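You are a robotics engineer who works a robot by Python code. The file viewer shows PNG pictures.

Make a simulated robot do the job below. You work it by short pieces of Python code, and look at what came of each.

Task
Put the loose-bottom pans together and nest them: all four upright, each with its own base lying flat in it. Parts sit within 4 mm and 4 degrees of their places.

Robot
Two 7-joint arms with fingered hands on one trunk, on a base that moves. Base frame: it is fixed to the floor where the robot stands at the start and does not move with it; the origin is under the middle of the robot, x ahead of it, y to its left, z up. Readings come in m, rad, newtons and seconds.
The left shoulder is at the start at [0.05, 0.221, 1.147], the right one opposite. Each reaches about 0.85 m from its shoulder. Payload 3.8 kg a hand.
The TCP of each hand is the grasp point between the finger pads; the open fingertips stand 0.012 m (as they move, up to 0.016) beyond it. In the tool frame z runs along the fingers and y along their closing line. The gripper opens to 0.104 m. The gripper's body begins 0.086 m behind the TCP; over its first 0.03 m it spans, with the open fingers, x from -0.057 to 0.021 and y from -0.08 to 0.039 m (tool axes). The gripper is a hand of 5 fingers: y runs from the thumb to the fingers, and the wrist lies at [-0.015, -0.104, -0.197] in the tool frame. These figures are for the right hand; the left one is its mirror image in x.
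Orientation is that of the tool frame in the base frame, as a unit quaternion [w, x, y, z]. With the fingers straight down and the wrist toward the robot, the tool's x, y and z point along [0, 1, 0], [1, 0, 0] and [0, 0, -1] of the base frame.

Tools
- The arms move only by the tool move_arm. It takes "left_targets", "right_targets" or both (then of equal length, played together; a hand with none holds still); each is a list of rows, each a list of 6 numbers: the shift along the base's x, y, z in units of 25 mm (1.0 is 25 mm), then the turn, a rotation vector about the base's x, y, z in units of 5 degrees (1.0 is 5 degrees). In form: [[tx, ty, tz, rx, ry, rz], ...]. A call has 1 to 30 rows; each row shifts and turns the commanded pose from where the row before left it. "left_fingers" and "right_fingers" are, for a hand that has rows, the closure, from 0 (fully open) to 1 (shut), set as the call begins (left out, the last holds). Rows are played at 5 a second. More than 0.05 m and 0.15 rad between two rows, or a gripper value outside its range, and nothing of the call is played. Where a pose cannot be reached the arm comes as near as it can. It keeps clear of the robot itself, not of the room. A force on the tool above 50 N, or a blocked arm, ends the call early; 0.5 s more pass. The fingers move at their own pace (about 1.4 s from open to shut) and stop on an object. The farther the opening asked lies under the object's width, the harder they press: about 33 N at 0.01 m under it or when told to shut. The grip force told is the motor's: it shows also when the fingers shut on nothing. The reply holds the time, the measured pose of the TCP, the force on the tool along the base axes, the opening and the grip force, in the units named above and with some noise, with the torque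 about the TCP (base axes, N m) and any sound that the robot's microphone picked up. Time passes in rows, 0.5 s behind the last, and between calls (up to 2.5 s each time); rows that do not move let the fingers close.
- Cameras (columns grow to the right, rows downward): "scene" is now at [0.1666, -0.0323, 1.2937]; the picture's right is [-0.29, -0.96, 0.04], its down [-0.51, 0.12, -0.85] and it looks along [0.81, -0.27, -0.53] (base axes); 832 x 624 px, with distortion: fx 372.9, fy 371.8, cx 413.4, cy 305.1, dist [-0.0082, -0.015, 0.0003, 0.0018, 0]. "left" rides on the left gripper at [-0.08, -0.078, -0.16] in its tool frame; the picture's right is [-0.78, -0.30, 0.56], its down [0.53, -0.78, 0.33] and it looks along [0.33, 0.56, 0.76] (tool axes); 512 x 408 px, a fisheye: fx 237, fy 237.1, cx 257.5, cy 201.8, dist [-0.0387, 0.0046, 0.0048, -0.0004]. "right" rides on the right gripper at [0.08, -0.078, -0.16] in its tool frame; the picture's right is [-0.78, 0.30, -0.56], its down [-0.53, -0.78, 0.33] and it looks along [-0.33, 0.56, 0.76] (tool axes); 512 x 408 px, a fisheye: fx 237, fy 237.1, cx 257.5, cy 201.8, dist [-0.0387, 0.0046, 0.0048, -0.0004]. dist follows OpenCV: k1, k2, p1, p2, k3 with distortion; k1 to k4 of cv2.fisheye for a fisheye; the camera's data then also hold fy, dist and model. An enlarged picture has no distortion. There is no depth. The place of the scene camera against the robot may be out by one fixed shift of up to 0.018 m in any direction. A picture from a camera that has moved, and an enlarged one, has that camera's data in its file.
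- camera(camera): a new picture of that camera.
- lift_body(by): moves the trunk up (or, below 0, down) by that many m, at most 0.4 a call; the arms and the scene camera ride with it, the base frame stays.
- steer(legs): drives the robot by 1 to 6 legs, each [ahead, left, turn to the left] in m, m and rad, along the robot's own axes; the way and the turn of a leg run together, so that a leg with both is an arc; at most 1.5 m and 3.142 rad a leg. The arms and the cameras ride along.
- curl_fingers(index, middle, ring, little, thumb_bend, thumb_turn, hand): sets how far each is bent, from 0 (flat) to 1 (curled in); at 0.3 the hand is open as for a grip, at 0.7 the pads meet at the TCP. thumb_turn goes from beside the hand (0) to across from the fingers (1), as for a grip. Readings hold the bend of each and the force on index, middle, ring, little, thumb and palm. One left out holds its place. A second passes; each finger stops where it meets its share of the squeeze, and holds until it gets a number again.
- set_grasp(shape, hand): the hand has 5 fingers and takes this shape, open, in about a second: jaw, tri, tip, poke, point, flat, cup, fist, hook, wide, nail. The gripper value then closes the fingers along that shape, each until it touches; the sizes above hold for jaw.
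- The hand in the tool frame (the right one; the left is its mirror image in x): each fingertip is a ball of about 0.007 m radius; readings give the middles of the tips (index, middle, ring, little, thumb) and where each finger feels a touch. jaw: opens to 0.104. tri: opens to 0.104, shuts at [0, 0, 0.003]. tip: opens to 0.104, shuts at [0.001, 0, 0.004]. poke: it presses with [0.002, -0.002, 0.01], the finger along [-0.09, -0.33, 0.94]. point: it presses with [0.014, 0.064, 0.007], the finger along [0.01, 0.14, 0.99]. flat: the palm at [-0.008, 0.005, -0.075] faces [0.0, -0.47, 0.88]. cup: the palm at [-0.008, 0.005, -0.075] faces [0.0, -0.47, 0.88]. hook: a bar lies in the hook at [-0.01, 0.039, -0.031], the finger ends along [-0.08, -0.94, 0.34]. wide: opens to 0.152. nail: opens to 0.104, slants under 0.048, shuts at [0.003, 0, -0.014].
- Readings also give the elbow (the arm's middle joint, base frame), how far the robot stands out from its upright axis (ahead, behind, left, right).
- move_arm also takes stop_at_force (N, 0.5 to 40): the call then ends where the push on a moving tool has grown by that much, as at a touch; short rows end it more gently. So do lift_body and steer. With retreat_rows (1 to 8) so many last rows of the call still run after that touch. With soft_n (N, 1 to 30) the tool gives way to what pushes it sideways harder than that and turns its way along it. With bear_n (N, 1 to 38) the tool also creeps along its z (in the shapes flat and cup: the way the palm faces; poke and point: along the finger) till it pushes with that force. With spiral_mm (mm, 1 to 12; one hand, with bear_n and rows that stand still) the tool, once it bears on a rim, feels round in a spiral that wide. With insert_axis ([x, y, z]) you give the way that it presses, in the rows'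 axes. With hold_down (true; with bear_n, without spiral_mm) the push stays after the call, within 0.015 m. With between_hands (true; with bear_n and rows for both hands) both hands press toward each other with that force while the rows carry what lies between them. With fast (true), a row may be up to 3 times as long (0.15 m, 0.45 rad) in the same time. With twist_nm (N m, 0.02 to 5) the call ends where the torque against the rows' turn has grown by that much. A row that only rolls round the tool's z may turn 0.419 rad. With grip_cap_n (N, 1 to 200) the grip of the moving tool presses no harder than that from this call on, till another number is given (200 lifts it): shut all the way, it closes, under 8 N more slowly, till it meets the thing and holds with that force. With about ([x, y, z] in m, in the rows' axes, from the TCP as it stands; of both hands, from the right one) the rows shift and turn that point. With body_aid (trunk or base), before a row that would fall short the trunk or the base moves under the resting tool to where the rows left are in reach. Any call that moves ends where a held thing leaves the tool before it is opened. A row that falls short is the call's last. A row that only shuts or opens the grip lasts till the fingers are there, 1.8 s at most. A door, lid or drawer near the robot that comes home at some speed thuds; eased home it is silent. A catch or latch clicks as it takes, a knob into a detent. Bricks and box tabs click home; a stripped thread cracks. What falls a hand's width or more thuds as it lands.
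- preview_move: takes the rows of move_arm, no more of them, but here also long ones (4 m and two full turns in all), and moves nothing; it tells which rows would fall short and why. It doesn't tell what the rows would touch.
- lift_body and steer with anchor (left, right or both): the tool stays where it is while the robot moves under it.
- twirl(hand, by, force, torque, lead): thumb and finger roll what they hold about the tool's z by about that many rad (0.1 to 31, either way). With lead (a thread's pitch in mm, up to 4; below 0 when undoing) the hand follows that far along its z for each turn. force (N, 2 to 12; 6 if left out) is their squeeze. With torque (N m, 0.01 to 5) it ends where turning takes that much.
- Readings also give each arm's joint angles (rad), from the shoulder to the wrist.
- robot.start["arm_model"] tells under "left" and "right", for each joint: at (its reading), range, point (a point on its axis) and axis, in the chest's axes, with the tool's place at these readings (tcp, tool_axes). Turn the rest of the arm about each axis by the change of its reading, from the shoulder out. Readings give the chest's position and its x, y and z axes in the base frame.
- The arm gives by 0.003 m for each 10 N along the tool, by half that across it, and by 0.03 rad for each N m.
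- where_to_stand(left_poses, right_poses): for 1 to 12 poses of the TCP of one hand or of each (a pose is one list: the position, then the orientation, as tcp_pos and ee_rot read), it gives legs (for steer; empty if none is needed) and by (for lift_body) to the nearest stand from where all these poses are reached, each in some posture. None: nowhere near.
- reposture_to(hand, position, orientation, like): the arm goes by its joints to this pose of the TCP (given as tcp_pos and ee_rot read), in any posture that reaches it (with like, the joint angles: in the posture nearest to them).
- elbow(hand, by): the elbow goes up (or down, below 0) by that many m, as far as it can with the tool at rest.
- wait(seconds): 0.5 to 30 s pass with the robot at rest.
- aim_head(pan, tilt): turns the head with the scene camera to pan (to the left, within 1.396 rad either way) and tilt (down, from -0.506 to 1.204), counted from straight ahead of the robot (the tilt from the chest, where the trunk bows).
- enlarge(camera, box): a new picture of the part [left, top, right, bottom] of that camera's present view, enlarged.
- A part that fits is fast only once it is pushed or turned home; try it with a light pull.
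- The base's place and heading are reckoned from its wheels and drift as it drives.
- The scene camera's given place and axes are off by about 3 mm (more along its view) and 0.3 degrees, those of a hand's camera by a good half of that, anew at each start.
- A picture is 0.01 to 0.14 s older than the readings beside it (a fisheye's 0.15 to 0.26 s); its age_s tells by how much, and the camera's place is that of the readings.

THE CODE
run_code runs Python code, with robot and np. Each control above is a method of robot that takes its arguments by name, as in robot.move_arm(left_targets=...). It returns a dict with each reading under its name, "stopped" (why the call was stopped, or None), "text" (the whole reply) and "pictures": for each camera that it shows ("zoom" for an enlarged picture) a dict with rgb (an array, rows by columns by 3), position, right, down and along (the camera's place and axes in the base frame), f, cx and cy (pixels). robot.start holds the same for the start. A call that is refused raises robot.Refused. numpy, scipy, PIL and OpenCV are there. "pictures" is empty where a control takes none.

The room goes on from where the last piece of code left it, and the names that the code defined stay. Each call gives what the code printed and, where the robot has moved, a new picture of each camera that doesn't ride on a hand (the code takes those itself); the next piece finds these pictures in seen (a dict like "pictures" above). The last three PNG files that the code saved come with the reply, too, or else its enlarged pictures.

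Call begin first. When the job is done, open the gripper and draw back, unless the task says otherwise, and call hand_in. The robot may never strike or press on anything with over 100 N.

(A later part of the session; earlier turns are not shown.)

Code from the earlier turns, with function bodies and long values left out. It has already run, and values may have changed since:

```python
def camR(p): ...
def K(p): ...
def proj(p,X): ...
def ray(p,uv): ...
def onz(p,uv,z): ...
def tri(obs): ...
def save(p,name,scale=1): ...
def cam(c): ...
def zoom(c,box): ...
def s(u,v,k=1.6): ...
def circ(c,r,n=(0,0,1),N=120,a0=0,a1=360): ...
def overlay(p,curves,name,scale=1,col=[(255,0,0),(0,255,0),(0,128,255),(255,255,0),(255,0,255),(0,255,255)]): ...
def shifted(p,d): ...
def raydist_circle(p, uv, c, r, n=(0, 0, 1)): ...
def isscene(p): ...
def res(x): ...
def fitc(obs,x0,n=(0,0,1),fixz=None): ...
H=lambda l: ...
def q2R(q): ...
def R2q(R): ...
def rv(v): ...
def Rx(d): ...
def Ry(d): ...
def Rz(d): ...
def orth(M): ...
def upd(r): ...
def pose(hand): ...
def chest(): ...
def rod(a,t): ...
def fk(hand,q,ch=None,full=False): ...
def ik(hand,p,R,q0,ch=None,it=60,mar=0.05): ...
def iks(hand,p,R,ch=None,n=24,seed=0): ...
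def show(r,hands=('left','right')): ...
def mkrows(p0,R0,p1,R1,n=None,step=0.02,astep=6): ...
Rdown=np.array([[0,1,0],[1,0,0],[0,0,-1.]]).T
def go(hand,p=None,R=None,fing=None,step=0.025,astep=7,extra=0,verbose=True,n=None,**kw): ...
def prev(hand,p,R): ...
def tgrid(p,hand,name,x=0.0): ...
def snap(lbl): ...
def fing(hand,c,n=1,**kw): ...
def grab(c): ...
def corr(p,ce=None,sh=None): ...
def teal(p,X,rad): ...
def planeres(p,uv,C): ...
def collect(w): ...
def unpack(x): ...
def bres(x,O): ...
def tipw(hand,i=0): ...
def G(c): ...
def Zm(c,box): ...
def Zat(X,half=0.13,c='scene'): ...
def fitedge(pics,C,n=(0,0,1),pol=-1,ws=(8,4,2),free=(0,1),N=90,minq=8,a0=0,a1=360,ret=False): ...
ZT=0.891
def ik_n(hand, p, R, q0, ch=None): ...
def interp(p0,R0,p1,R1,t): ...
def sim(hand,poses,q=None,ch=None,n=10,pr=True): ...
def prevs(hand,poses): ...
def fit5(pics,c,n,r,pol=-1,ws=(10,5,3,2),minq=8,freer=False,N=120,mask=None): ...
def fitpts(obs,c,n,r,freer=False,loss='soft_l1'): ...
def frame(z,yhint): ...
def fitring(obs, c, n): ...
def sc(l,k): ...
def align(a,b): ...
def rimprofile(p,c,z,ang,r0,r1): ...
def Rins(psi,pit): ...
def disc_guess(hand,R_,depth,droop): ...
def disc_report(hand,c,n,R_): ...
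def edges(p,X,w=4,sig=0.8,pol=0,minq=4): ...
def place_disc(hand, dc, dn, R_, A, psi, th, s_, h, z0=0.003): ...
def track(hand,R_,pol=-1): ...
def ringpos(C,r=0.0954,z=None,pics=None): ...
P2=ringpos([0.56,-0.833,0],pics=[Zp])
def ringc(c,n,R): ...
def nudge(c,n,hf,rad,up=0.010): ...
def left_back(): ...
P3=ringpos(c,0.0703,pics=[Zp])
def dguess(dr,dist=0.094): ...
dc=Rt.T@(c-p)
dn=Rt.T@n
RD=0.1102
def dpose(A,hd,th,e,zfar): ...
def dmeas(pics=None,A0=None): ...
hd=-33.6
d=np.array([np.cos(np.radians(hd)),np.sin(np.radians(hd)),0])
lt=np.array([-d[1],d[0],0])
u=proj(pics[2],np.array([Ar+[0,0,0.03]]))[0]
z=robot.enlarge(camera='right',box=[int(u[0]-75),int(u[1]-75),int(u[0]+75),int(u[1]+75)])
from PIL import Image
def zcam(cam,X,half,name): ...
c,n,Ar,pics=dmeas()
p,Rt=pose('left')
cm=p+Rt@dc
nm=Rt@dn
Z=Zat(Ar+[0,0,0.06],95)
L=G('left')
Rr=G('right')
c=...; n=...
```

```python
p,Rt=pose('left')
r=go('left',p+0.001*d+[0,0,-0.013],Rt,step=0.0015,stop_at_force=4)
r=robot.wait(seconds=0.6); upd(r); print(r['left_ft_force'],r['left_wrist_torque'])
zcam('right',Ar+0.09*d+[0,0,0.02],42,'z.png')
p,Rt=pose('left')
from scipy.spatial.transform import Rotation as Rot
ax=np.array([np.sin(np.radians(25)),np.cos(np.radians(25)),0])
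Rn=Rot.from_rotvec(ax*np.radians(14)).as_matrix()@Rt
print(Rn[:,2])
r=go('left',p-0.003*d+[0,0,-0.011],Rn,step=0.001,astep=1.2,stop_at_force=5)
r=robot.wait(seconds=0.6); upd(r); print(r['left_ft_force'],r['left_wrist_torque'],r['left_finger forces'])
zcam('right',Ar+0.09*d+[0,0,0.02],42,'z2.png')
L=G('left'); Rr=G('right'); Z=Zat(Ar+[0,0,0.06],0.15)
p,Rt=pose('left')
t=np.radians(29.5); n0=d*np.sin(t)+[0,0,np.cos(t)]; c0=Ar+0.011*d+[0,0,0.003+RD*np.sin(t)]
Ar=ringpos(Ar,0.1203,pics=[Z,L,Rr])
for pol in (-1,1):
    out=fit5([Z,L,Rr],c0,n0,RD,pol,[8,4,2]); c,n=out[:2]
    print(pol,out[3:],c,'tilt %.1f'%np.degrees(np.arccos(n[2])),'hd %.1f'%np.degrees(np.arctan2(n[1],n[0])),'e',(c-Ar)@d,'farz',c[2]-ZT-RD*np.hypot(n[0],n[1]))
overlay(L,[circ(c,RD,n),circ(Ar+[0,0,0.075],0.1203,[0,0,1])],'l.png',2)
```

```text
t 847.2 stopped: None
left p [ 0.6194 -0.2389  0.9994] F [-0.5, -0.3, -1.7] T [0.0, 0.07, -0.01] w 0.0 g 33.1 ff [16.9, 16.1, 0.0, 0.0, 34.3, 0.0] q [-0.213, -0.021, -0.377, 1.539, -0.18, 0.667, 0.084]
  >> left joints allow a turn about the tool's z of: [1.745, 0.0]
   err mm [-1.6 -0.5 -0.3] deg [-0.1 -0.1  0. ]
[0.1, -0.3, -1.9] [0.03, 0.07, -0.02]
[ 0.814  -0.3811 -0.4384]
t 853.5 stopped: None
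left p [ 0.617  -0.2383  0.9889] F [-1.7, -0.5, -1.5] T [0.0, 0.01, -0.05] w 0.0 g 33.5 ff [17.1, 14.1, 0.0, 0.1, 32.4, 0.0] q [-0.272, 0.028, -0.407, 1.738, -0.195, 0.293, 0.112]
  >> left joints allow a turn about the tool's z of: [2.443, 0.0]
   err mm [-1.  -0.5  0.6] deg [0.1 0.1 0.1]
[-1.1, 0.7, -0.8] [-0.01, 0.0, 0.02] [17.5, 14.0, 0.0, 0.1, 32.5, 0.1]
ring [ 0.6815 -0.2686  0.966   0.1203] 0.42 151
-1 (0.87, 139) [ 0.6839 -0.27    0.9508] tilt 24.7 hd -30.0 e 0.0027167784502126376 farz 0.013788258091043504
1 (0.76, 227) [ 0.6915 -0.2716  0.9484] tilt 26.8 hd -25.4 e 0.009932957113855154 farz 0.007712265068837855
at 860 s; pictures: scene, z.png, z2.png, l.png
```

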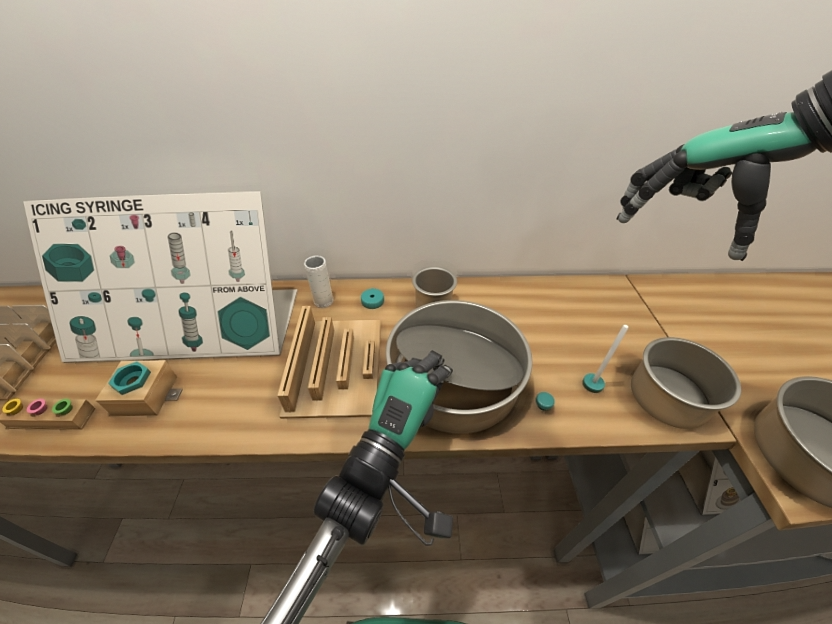

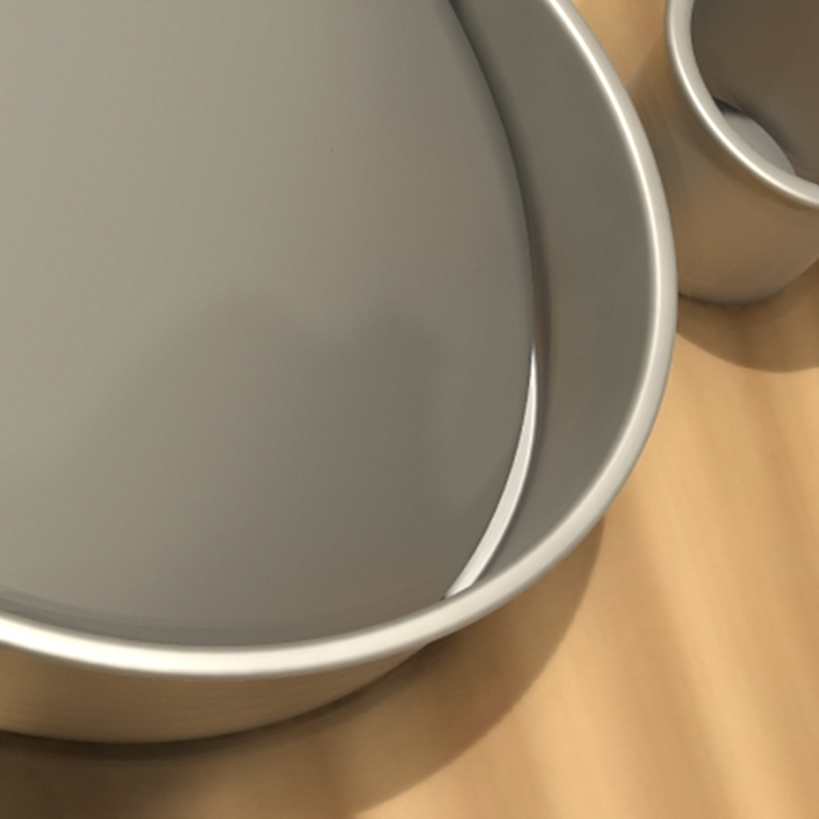

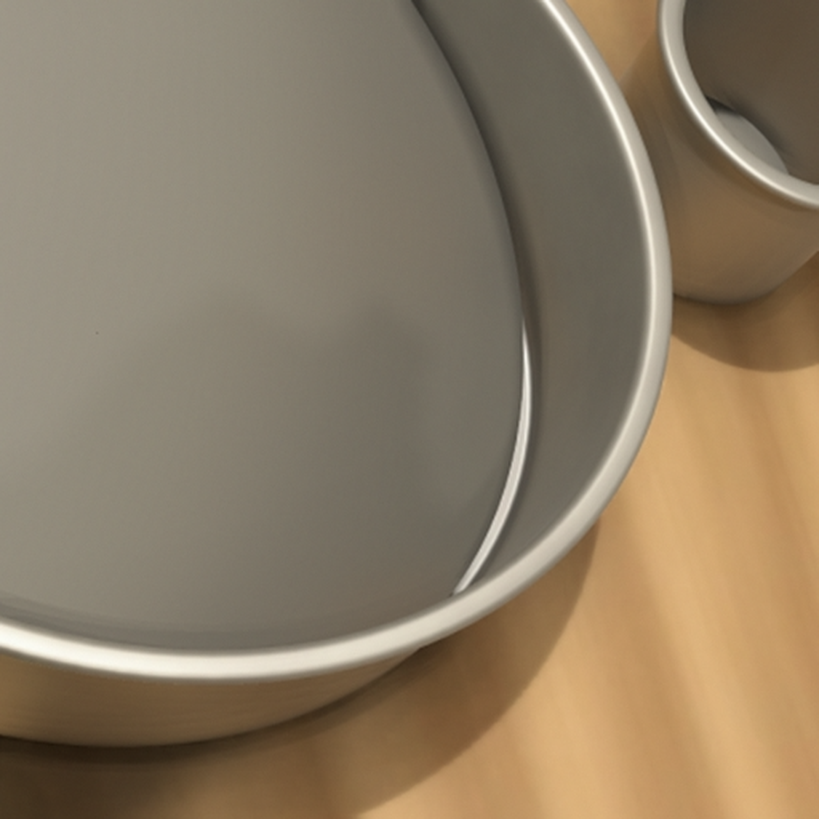

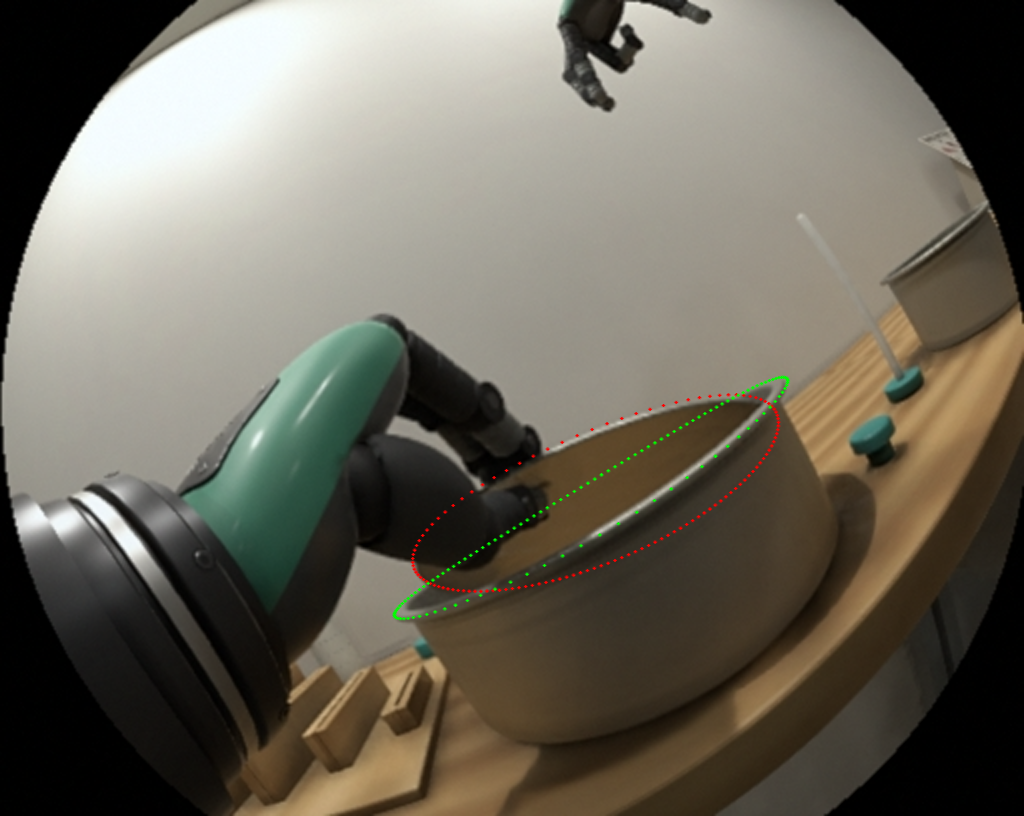

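```python
p0,R0=pose('left')
r=fing('left',0.93,3); show(r,['left']); print(r['left_fingertips'])
zcam('right',Ar+0.10*d+[0,0,0.005],25,'z.png')
up=-R0[:,2]
r=go('left',p0+0.003*up,R0,step=0.0015)
robot.wait(seconds=0.5)
zcam('right',Ar+0.10*d+[0,0,0.005],25,'z2.png')
L=G('left'); save(L,'l.png',2)
```

```text
t 863.5 stopped: None
left p [ 0.617  -0.2382  0.9886] F [-1.3, 0.2, -1.4] T [0.03, -0.01, 0.01] w 0.0062 g 0.1 ff [0.1, 0.1, 0.0, 0.1, 1.5, 0.1] q [-0.272, 0.028, -0.407, 1.737, -0.197, 0.295, 0.11]
  >> left joints allow a turn about the tool's z of: [2.443, 0.0]
[[-0.0088, 0.0084, 0.0038], [0.0076, 0.0076, 0.0031], [0.0249, -0.0051, -0.0646], [0.0366, -0.0055, -0.069], [0.0005, -0.0133, 0.0035]]
t 866.7 stopped: None
left p [ 0.6167 -0.2374  0.9902] F [-0.7, 0.0, -0.8] T [0.01, -0.02, 0.02] w 0.0072 g 0.0 ff [0.0, 0.0, 0.0, 0.1, 1.2, 0.1] q [-0.279, 0.031, -0.407, 1.747, -0.197, 0.291, 0.11]
  >> left joints allow a turn about the tool's z of: [2.443, 0.0]
   err mm [ 2.  -0.2 -0.1] deg [ 0.1  0.1 -0. ]
at 871 s; pictures: scene, z.png, z2.png, l.png
```

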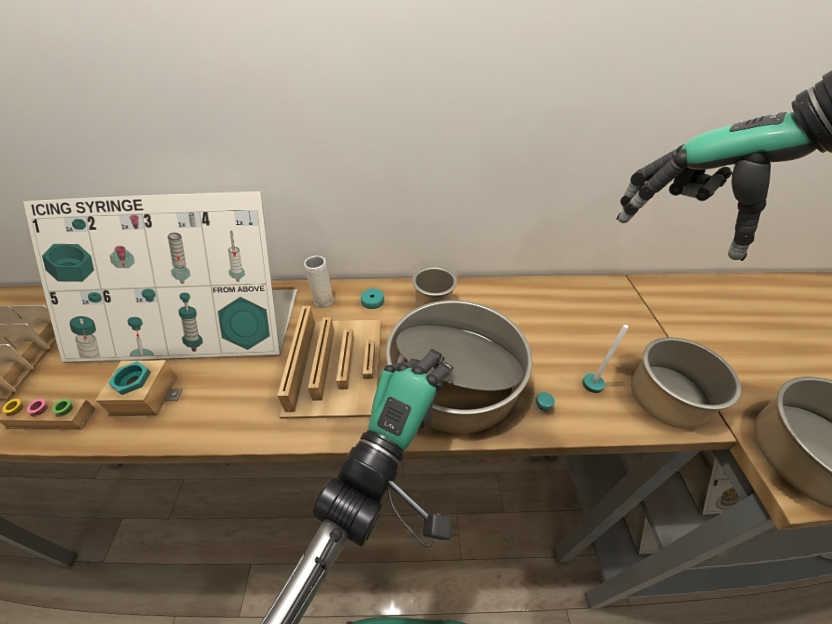

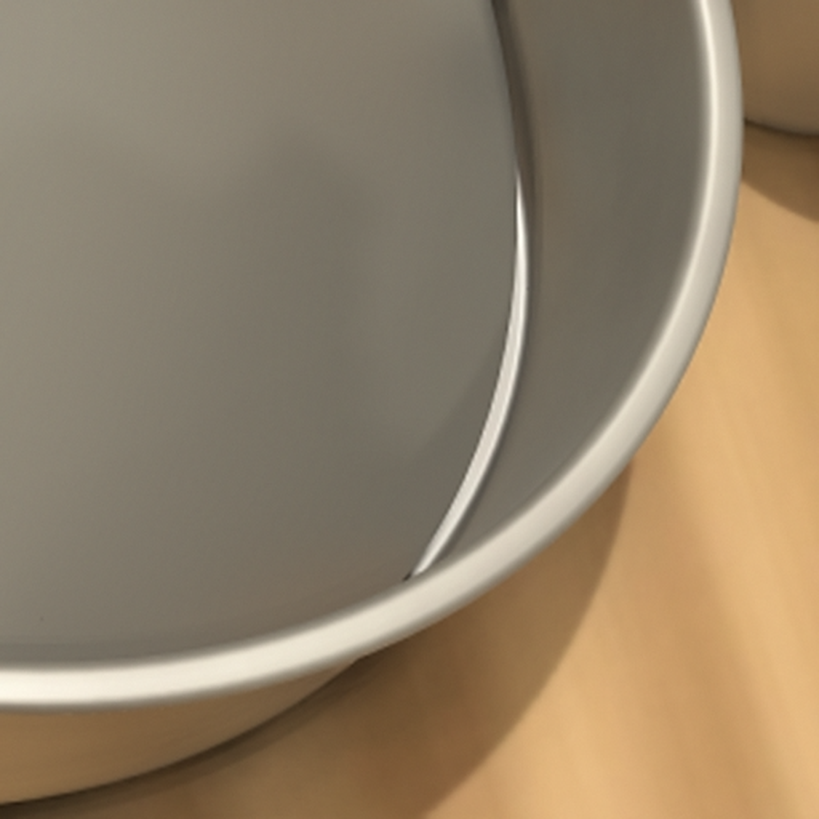

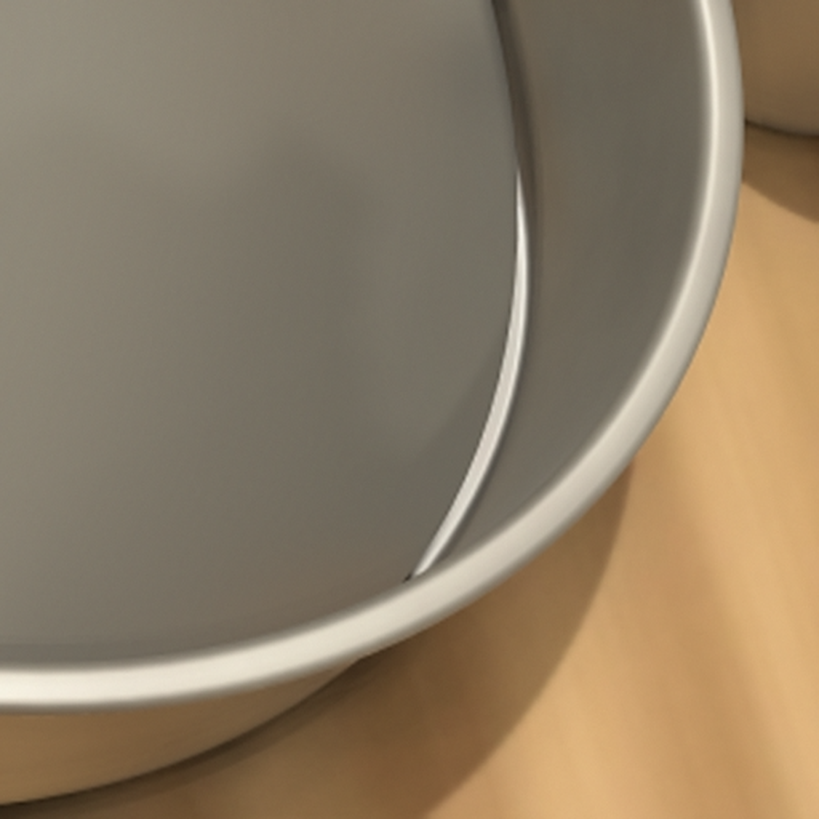

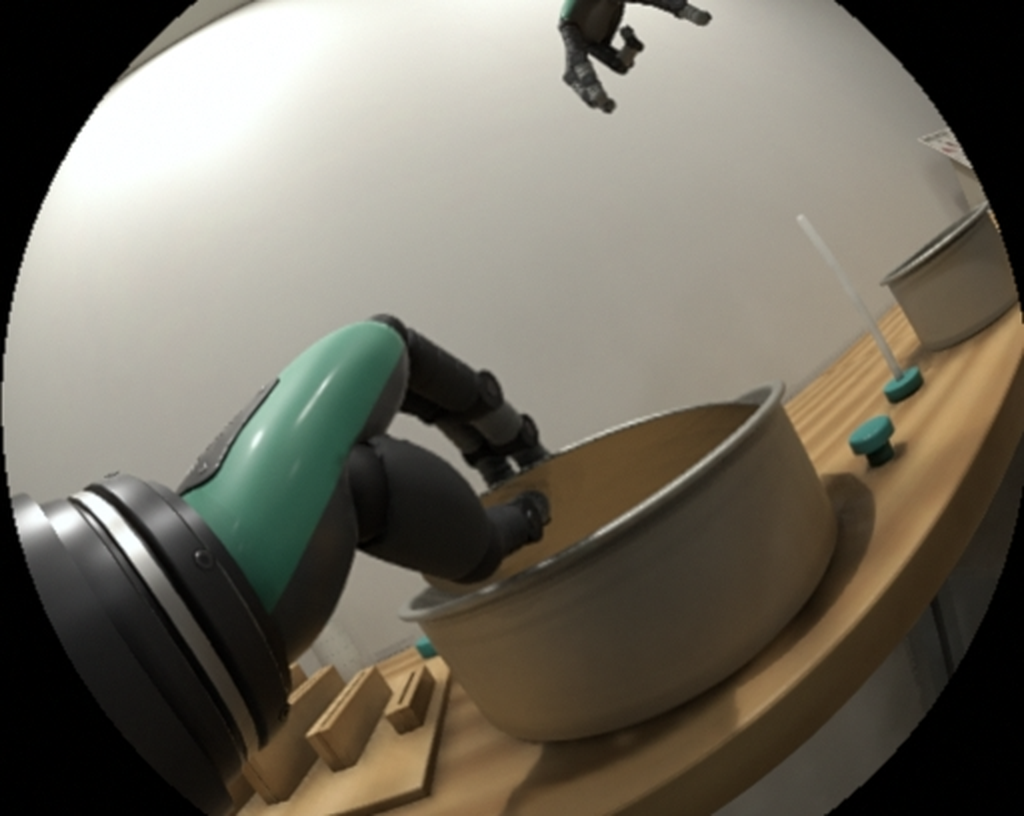

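```python
def rowmove(hand,v,n=2,rest=2,**k):
    rows=[list(np.array(v)/0.025/n)+[0,0,0]]*n+[[0]*6]*rest
    r=robot.move_arm(**{hand+'_targets':rows},**k); upd(r); return r
r=rowmove('left',0.003*up); print((np.array(r['left_tcp_pos'])-p0)@R0, r['left_finger forces'], r['left_ft_force'], r.get('left_touches'))
print([ (k,r[k]) for k in r if 'left' in k and 'touch' in k])
zcam('right',Ar+0.10*d+[0,0,0.005],25,'z2.png')
zcam('left',p0,60,'z.png');
```

```text
[ 0.0003 -0.     -0.0042] [0.0, 0.1, 0.0, 0.0, 1.0, 0.0] [0.5, 0.8, -1.4] None
[('left_touch', [None, None, None, None, [-0.0009, -0.0029, 0.0021]])]
at 877 s; pictures: scene, z2.png, z.png
```

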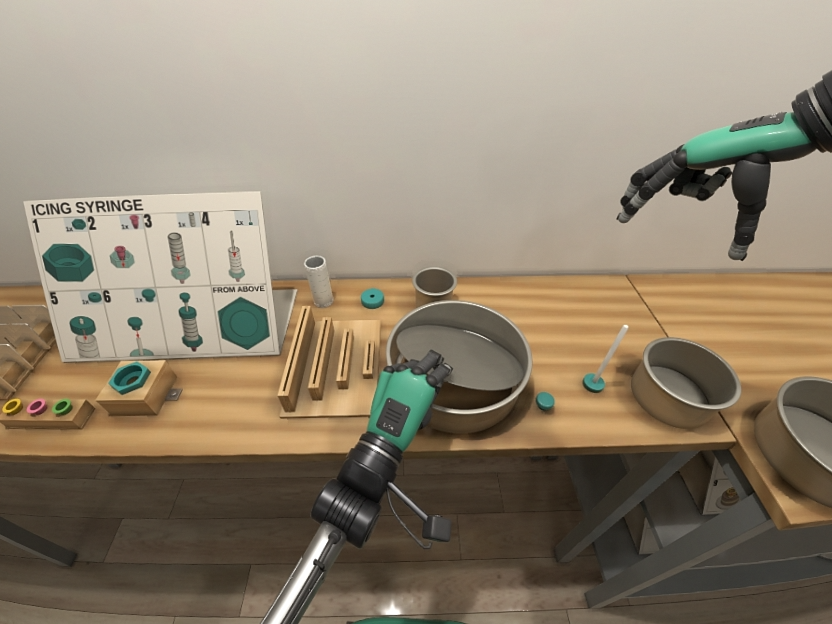

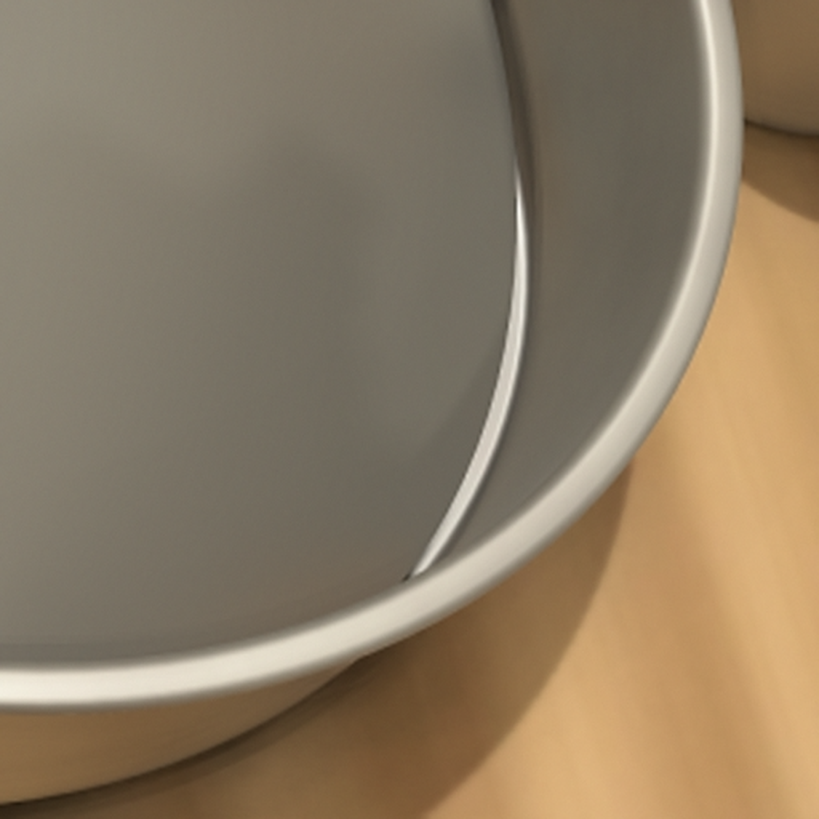

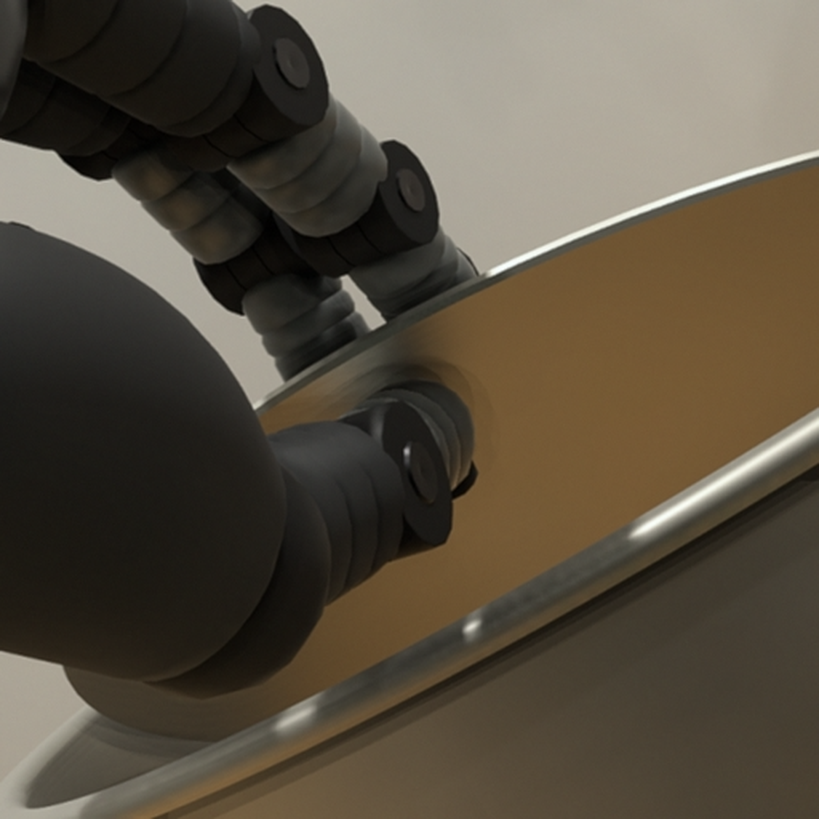

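```python
for i in range(7):
    r=rowmove('left',0.004*up,n=2,rest=1)
    print(np.round(1e3*(np.array(r['left_tcp_pos'])-p0)@R0,1), r['left_finger forces'], r['left_touch'][4], r['left_ft_force'], [l for l in r['text'].split('\n') if 'sound' in l or 'hear' in l or 'mic' in l], r['stopped'])
    if r['left_finger forces'][4]<0.3: break
zcam('right',Ar+[0,0,0.03],70,'z2.png')
zcam('scene',Ar+[0,0,0.03],100,'z.png');
```

```text
[ 0.8  2.4 -9.4] [0.1, 0.0, 0.0, 0.1, 0.9, 0.1] [-0.0006, -0.0017, 0.0013] [-0.7, 1.0, -0.4] [] None
[  1.4   0.3 -13.3] [0.2, 0.0, 0.0, 0.1, 1.0, 0.0] [-0.0015, -0.0035, 0.0021] [0.0, 0.0, -1.4] [] None
[  1.7   0.5 -17.2] [0.1, 0.1, 0.0, 0.1, 0.9, 0.1] [-0.001, -0.0024, 0.0013] [-0.5, -1.4, -0.9] [] None
[  0.9   0.3 -21.1] [0.0, 0.0, 0.0, 0.1, 1.1, 0.1] [-0.0013, -0.0041, 0.0059] [-1.5, 0.7, -0.8] [] None
Traceback (most recent call last):
  File "code120", line 3, in <module>
    print(np.round(1e3*(np.array(r['left_tcp_pos'])-p0)@R0,1), r['left_finger forces'], r['left_touch'][4], r['left_ft_force'], [l for l in r['text'].split('\n') if 'sound' in l or 'hear' in l or 'mic' in l], r['stopped'])
                                                                                        ~^^^^^^^^^^^^^^
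KeyError: 'left_touch'
at 886 s; pictures: scene
```

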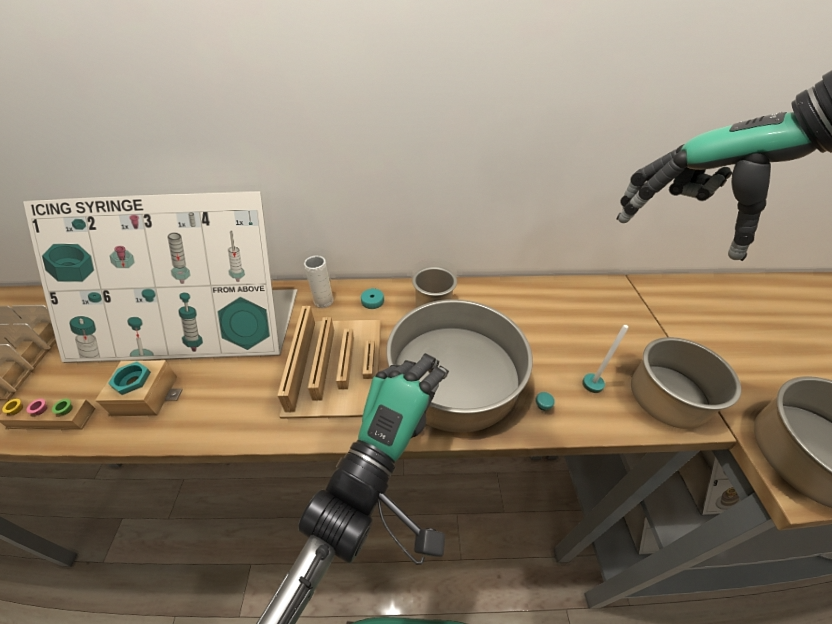

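```python
print(r['text'][-500:])
p,Rt=pose('left')
r=go('left',p+[-0.015,0.01,0.07],Rt,step=0.012)
r=go('left',np.array([0.60,-0.15,1.15]),Rins(-40,60),step=0.02)
r=go('left',np.array([0.68,-0.14,1.13]),Rins(-55,88),step=0.02)
robot.wait(seconds=0.5)
S=G('scene'); L=G('left'); Rr=G('right')
A=ringpos(Ar,0.1203,pics=[S,L,Rr]); print(A)
zcam('right',A+[0,0,0.03],70,'z2.png')
zcam('scene',A+[0,0,0.03],85,'z.png')
zcam('left',A+[0,0,0.03],95,'z3.png');
```

```text
085, -0.0625], [-0.0004, -0.0603, 0.0003]]
right_joint angles: [0.902, 0.976, -0.407, 1.7, 1.496, -1.56, -0.386]
right_elbow: [0.3359, -0.6768, 1.2454]
left joints allow a turn about the tool's z of: [5.411, 0.0]
trunk travel left (down, up): [-0.403, 0.053]
robot x, y, heading: [0.1687, -0.2199, 0.0]
stands out: [0.552, 0.36, 0.328, 0.532]
chest position: [0.1415, -0.2191, 1.3333]
chest axes: [[1.0, 0.0044, -0.0087], [-0.0043, 1.0, 0.0001], [0.0087, -0.0001, 1.0]]
head pan, tilt: [0.049, 0.752]
t 890.0 stopped: None
left p [ 0.5819 -0.2203  1.0702] F [0.4, -0.1, 0.0] T [0.01, 0.04, 0.02] w 0.0058 g 0.1 ff [0.0, 0.0, 0.1, 0.1, 0.0, 0.0] q [-0.408, 0.127, -0.424, 2.115, -0.188, 0.077, 0.127]
  >> left joints allow a turn about the tool's z of: [5.061, 0.0]
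   err mm [-2.4 -1.4 -0.3] deg [0. 0. 0.]
t 892.0 stopped: None
left p [ 0.6016 -0.1486  1.1509] F [-0.1, 0.2, -0.5] T [0.0, -0.03, 0.05] w 0.0058 g 0.0 ff [0.0, 0.0, 0.0, 0.0, 0.0, 0.0] q [0.283, 0.833, -0.422, 2.363, 0.735, -0.871, 0.264]
  >> left joints allow a turn about the tool's z of: [3.665, -1.745]
   err mm [1.6 1.4 0.9] deg [-0.2  0.   0.2]
t 893.9 stopped: None
left p [ 0.6792 -0.1417  1.13  ] F [-1.1, 0.4, 0.1] T [0.02, -0.02, -0.02] w 0.0058 g 0.0 ff [0.0, 0.0, 0.0, 0.1, 0.1, 0.0] q [0.908, 0.586, -0.712, 1.723, 1.171, -1.36, -0.188]
  >> left joints allow a turn about the tool's z of: [2.443, -1.571]
   err mm [-0.8 -1.7  0. ] deg [-0.1  0.3 -0.5]
ring [ 0.6875 -0.268   0.966   0.1203] 0.53 183
[ 0.6875 -0.268   0.891 ]
at 904 s; pictures: scene, z2.png, z.png, z3.png
```

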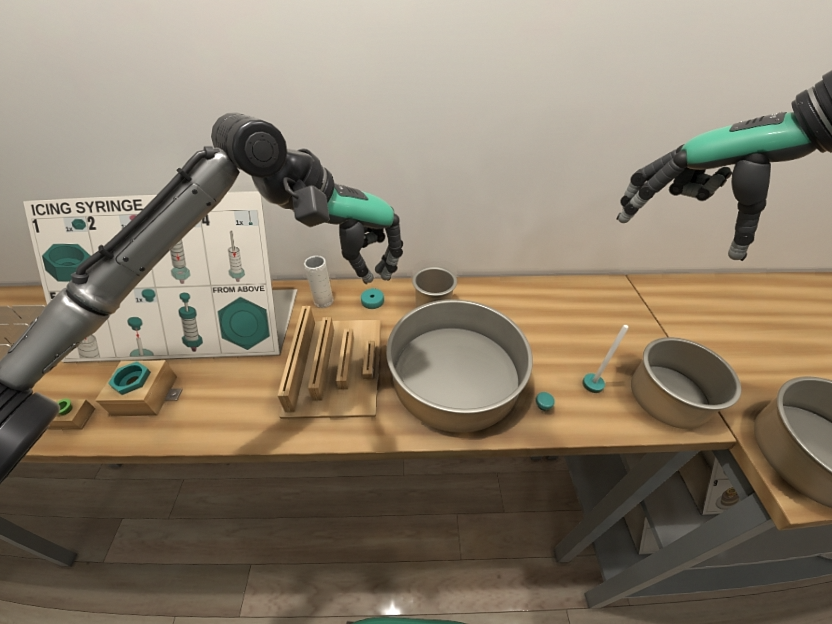

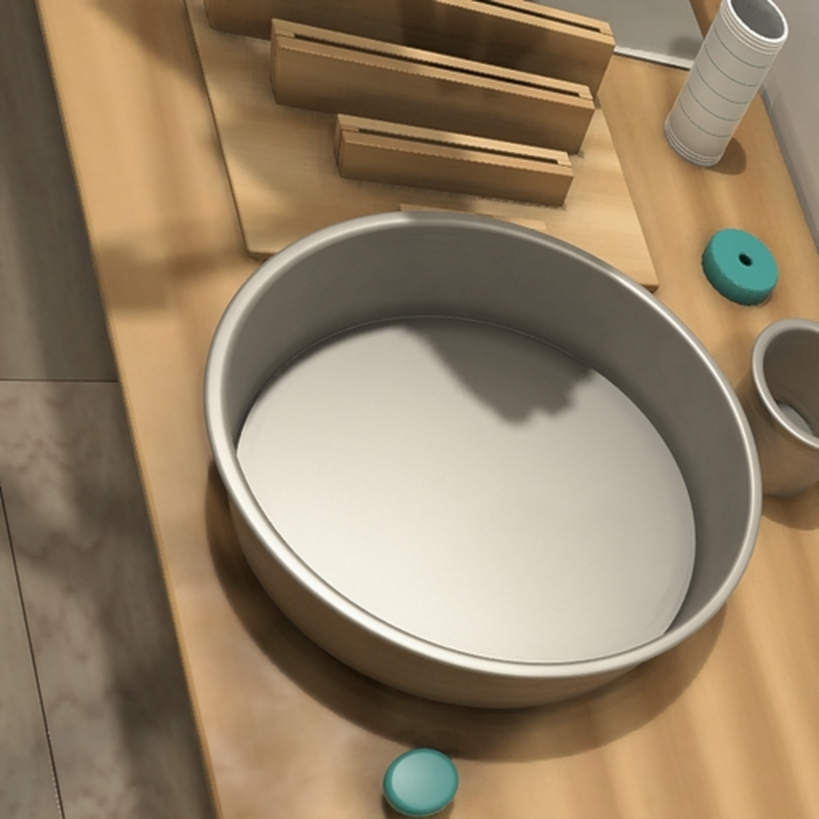

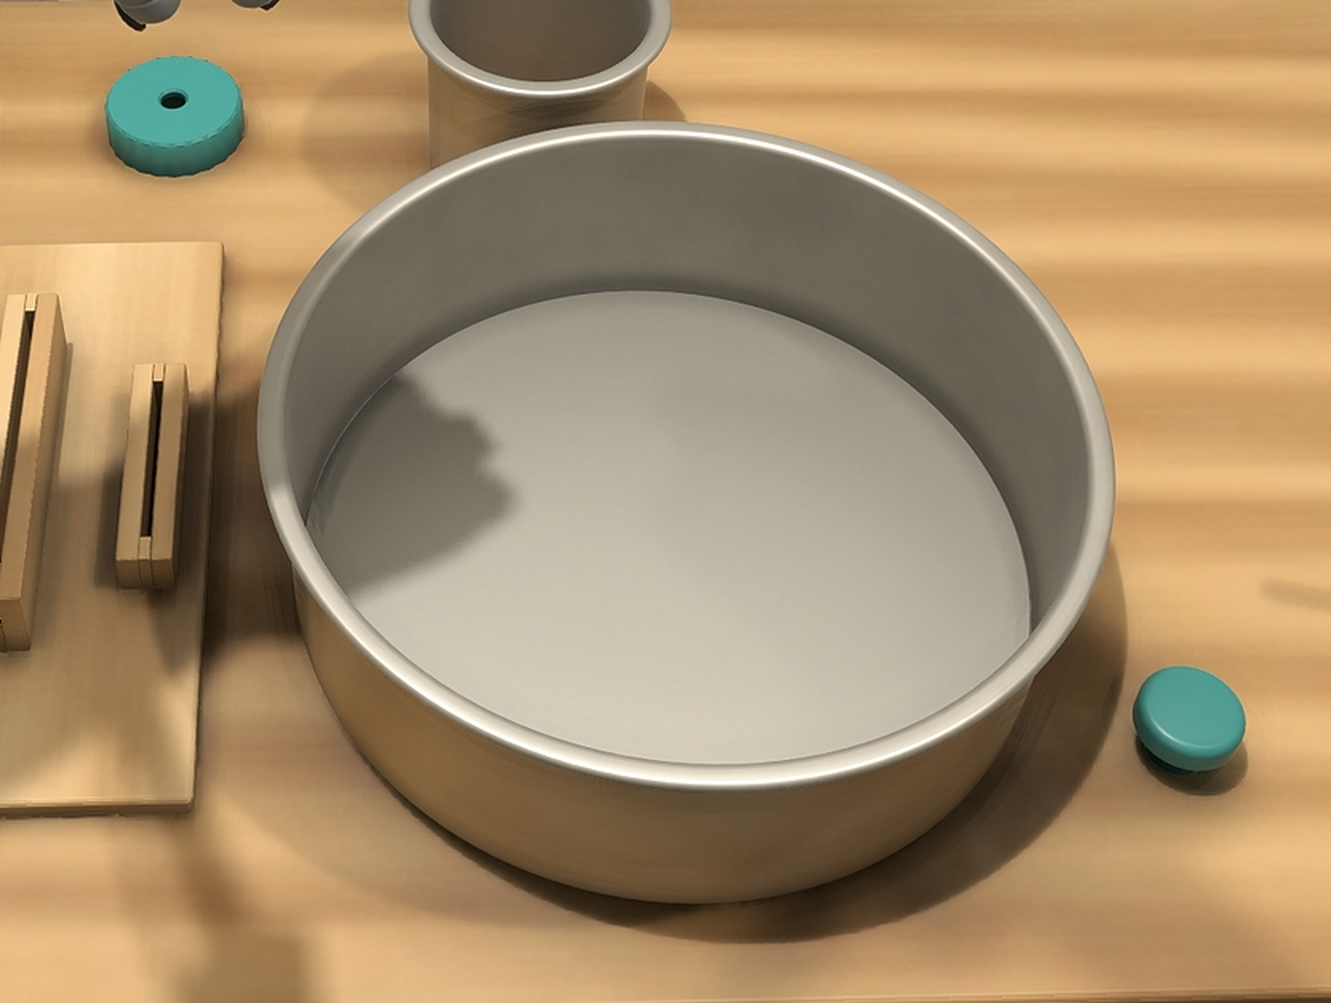

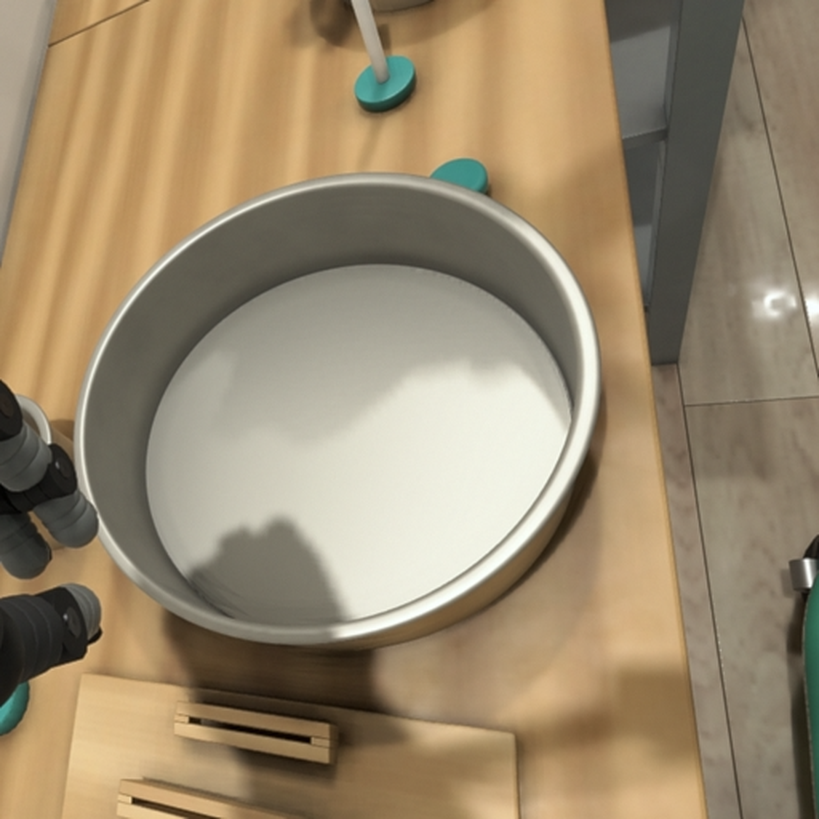

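```python
Z=Zat(A+[0,0,0.04],0.15)
out=fit5([Z,L,Rr],A+[0,0,0.0035],np.array([0,0,1.]),RD,-1,[5,3,2]); print(out)
out=fit5([Z,L,Rr],A+[0,0,0.0035],np.array([0,0,1.]),RD,1,[5,3,2]); print(out)
out=fit5([Z,L,Rr],A+[0,0,0.075],np.array([0,0,1.]),0.1203,1,[5,3,2]); print(out)
cv=[circ(A+[0,0,0.0035],RD,[0,0,1]),circ(A+[0,0,0.075],0.1203,[0,0,1])]
overlay(Z,cv,'z.png',1.3); overlay(L,cv,'l.png',2); overlay(Rr,cv,'r.png',2)
print(P2,P3)
```

```text
(array([ 0.6801, -0.268 ,  0.9053]), array([-0.1162,  0.0585,  0.9915]), 0.1102, 0.76, 96)
(array([ 0.6863, -0.2652,  0.8967]), array([-0.0113,  0.0476,  0.9988]), 0.1102, 0.5, 246)
(array([ 0.6872, -0.2686,  0.9664]), array([ 0.0001, -0.0081,  1.    ]), 0.1203, 0.71, 331)
[ 0.5599 -0.8309  0.891 ] [ 0.6613 -0.6398  0.891 ]
at 907 s; pictures: z.png, l.png, r.png
```

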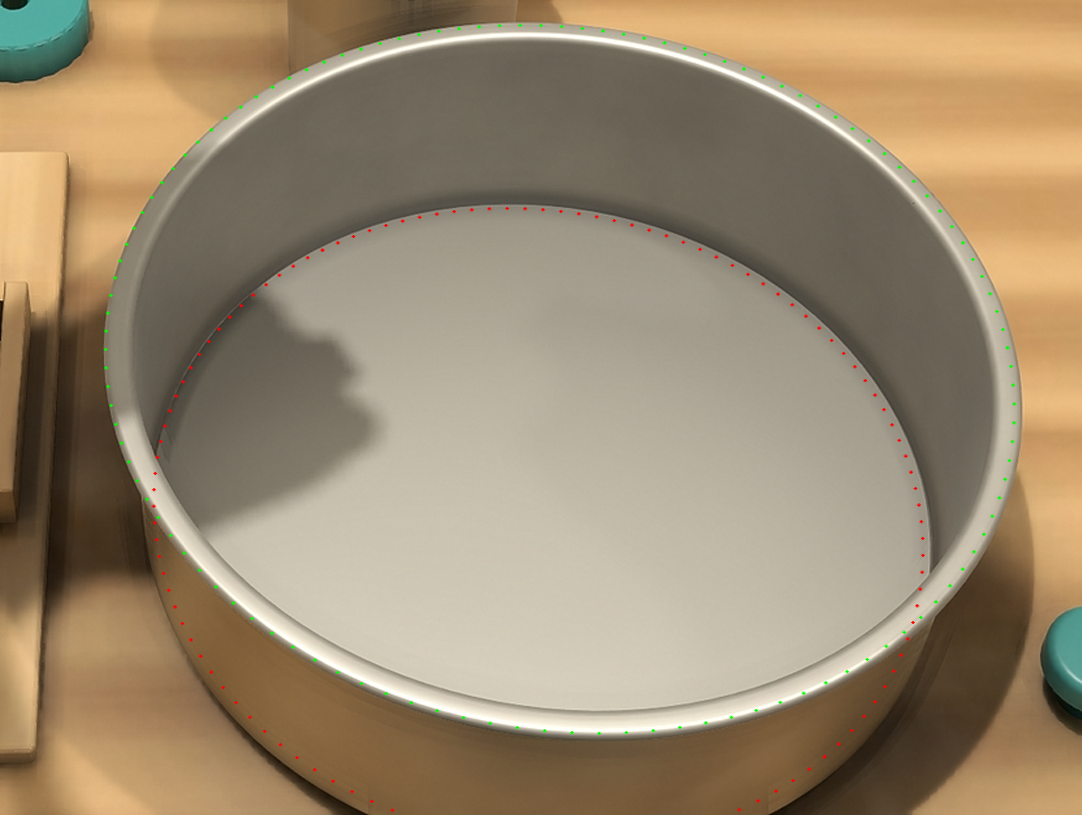

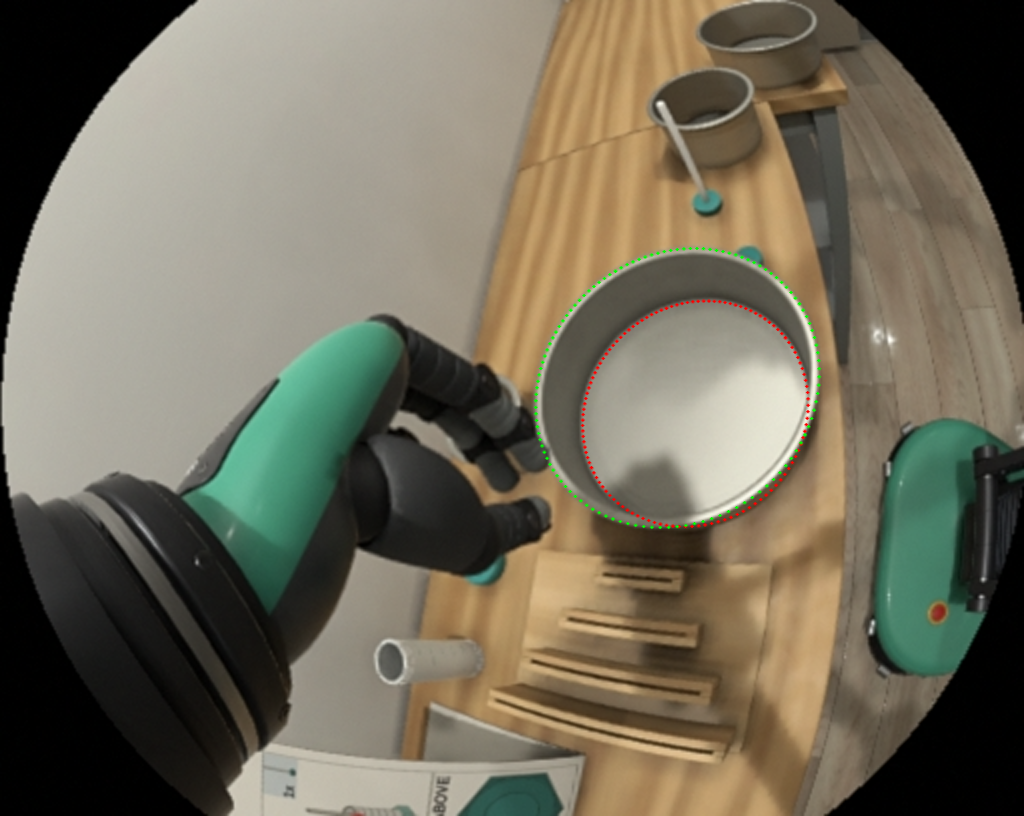

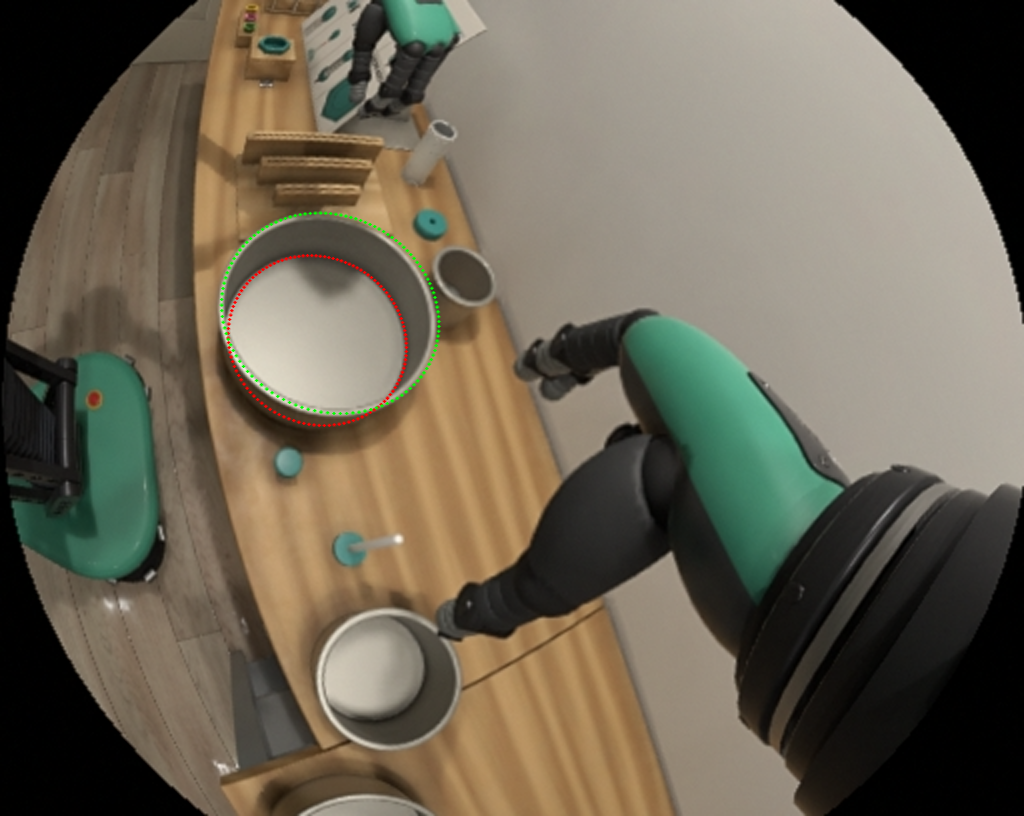

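```python
r=go('left',np.array([0.66,-0.04,1.16]),Rins(-60,88),step=0.025)
r=robot.aim_head(pan=-0.55,tilt=0.75); upd(r)
h=15; R2=Rz(h)@Rdown
pp=np.array(P2)+0.0888*R2[:,1]; pp[2]=ZT+0.043
def tiltR(h,dr):
    R=Rz(h)@Rdown
    return Rot.from_rotvec(-R[:,0]*np.radians(dr)).as_matrix()@R
Rq=tiltR(45,-13); print(Rq[:,2], Rq[:,1])
pa=A+0.075*(Rz(45)@Rdown)[:,1]+[0,0,0.046]
sim('right',[(pp+[0,0,0.2],R2),(pp,R2),(pp+[0,0,0.22],tiltR(15,13)),(np.array([0.70,-0.5,1.16]),tiltR(30,13)),(pa+[0,0,0.2],tiltR(45,13)),(pa,tiltR(45,13))])
print(tiltR(45,13)[:,2])
```

```text
t 910.5 stopped: None
left p [ 0.6599 -0.0391  1.1594] F [0.4, 0.9, 0.1] T [0.02, 0.04, 0.0] w 0.0058 g 0.1 ff [0.0, 0.0, 0.0, 0.1, 0.0, 0.1] q [0.84, 0.813, -0.536, 1.772, 1.41, -1.431, -0.41]
  >> left joints allow a turn about the tool's z of: [2.443, -3.316]
   err mm [-0.1  0.9 -0.6] deg [ 0.  -0.6  0.4]
[-0.1591 -0.1591 -0.9744] [ 0.689  0.689 -0.225]
right [ 0.646 -0.808  1.134] err 0.0001 margin 0.5 q [ 0.58  1.33 -0.3   1.17  1.63 -1.2  -0.62] elbow [ 0.25 -0.72  1.28] wrist [ 0.55 -0.85  1.33]
right [ 0.646 -0.808  0.934] err 0.0 margin 0.84 q [ 0.43  1.04 -0.32  0.88  1.61 -0.93 -0.92] elbow [ 0.27 -0.69  1.2 ] wrist [ 0.55 -0.85  1.13]
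right [ 0.646 -0.808  1.154] err 0.0 margin 0.92 q [-0.01  1.36  0.25  1.28  1.83 -1.02 -0.71] elbow [ 0.21 -0.73  1.28] wrist [ 0.51 -0.86  1.32]
right [ 0.7  -0.5   1.16] err 0.0001 margin 0.68 q [ 0.6   1.1  -0.4   1.83  1.32 -1.03 -0.09] elbow [ 0.29 -0.69  1.23] wrist [ 0.58 -0.59  1.33]
right [ 0.741 -0.215  1.137] err 0.0 margin 0.67 q [ 0.99  0.43 -0.85  1.57  0.96 -1.08  0.05] elbow [ 0.42 -0.54  1.2 ] wrist [ 0.65 -0.33  1.31]
right [ 0.741 -0.215  0.937] err 0.0 margin 0.78 q [ 0.76  0.38 -0.99  1.29  0.9  -0.66 -0.13] elbow [ 0.38 -0.52  1.14] wrist [ 0.65 -0.33  1.11]
[ 0.1591  0.1591 -0.9744]
at 913 s; pictures: scene
```

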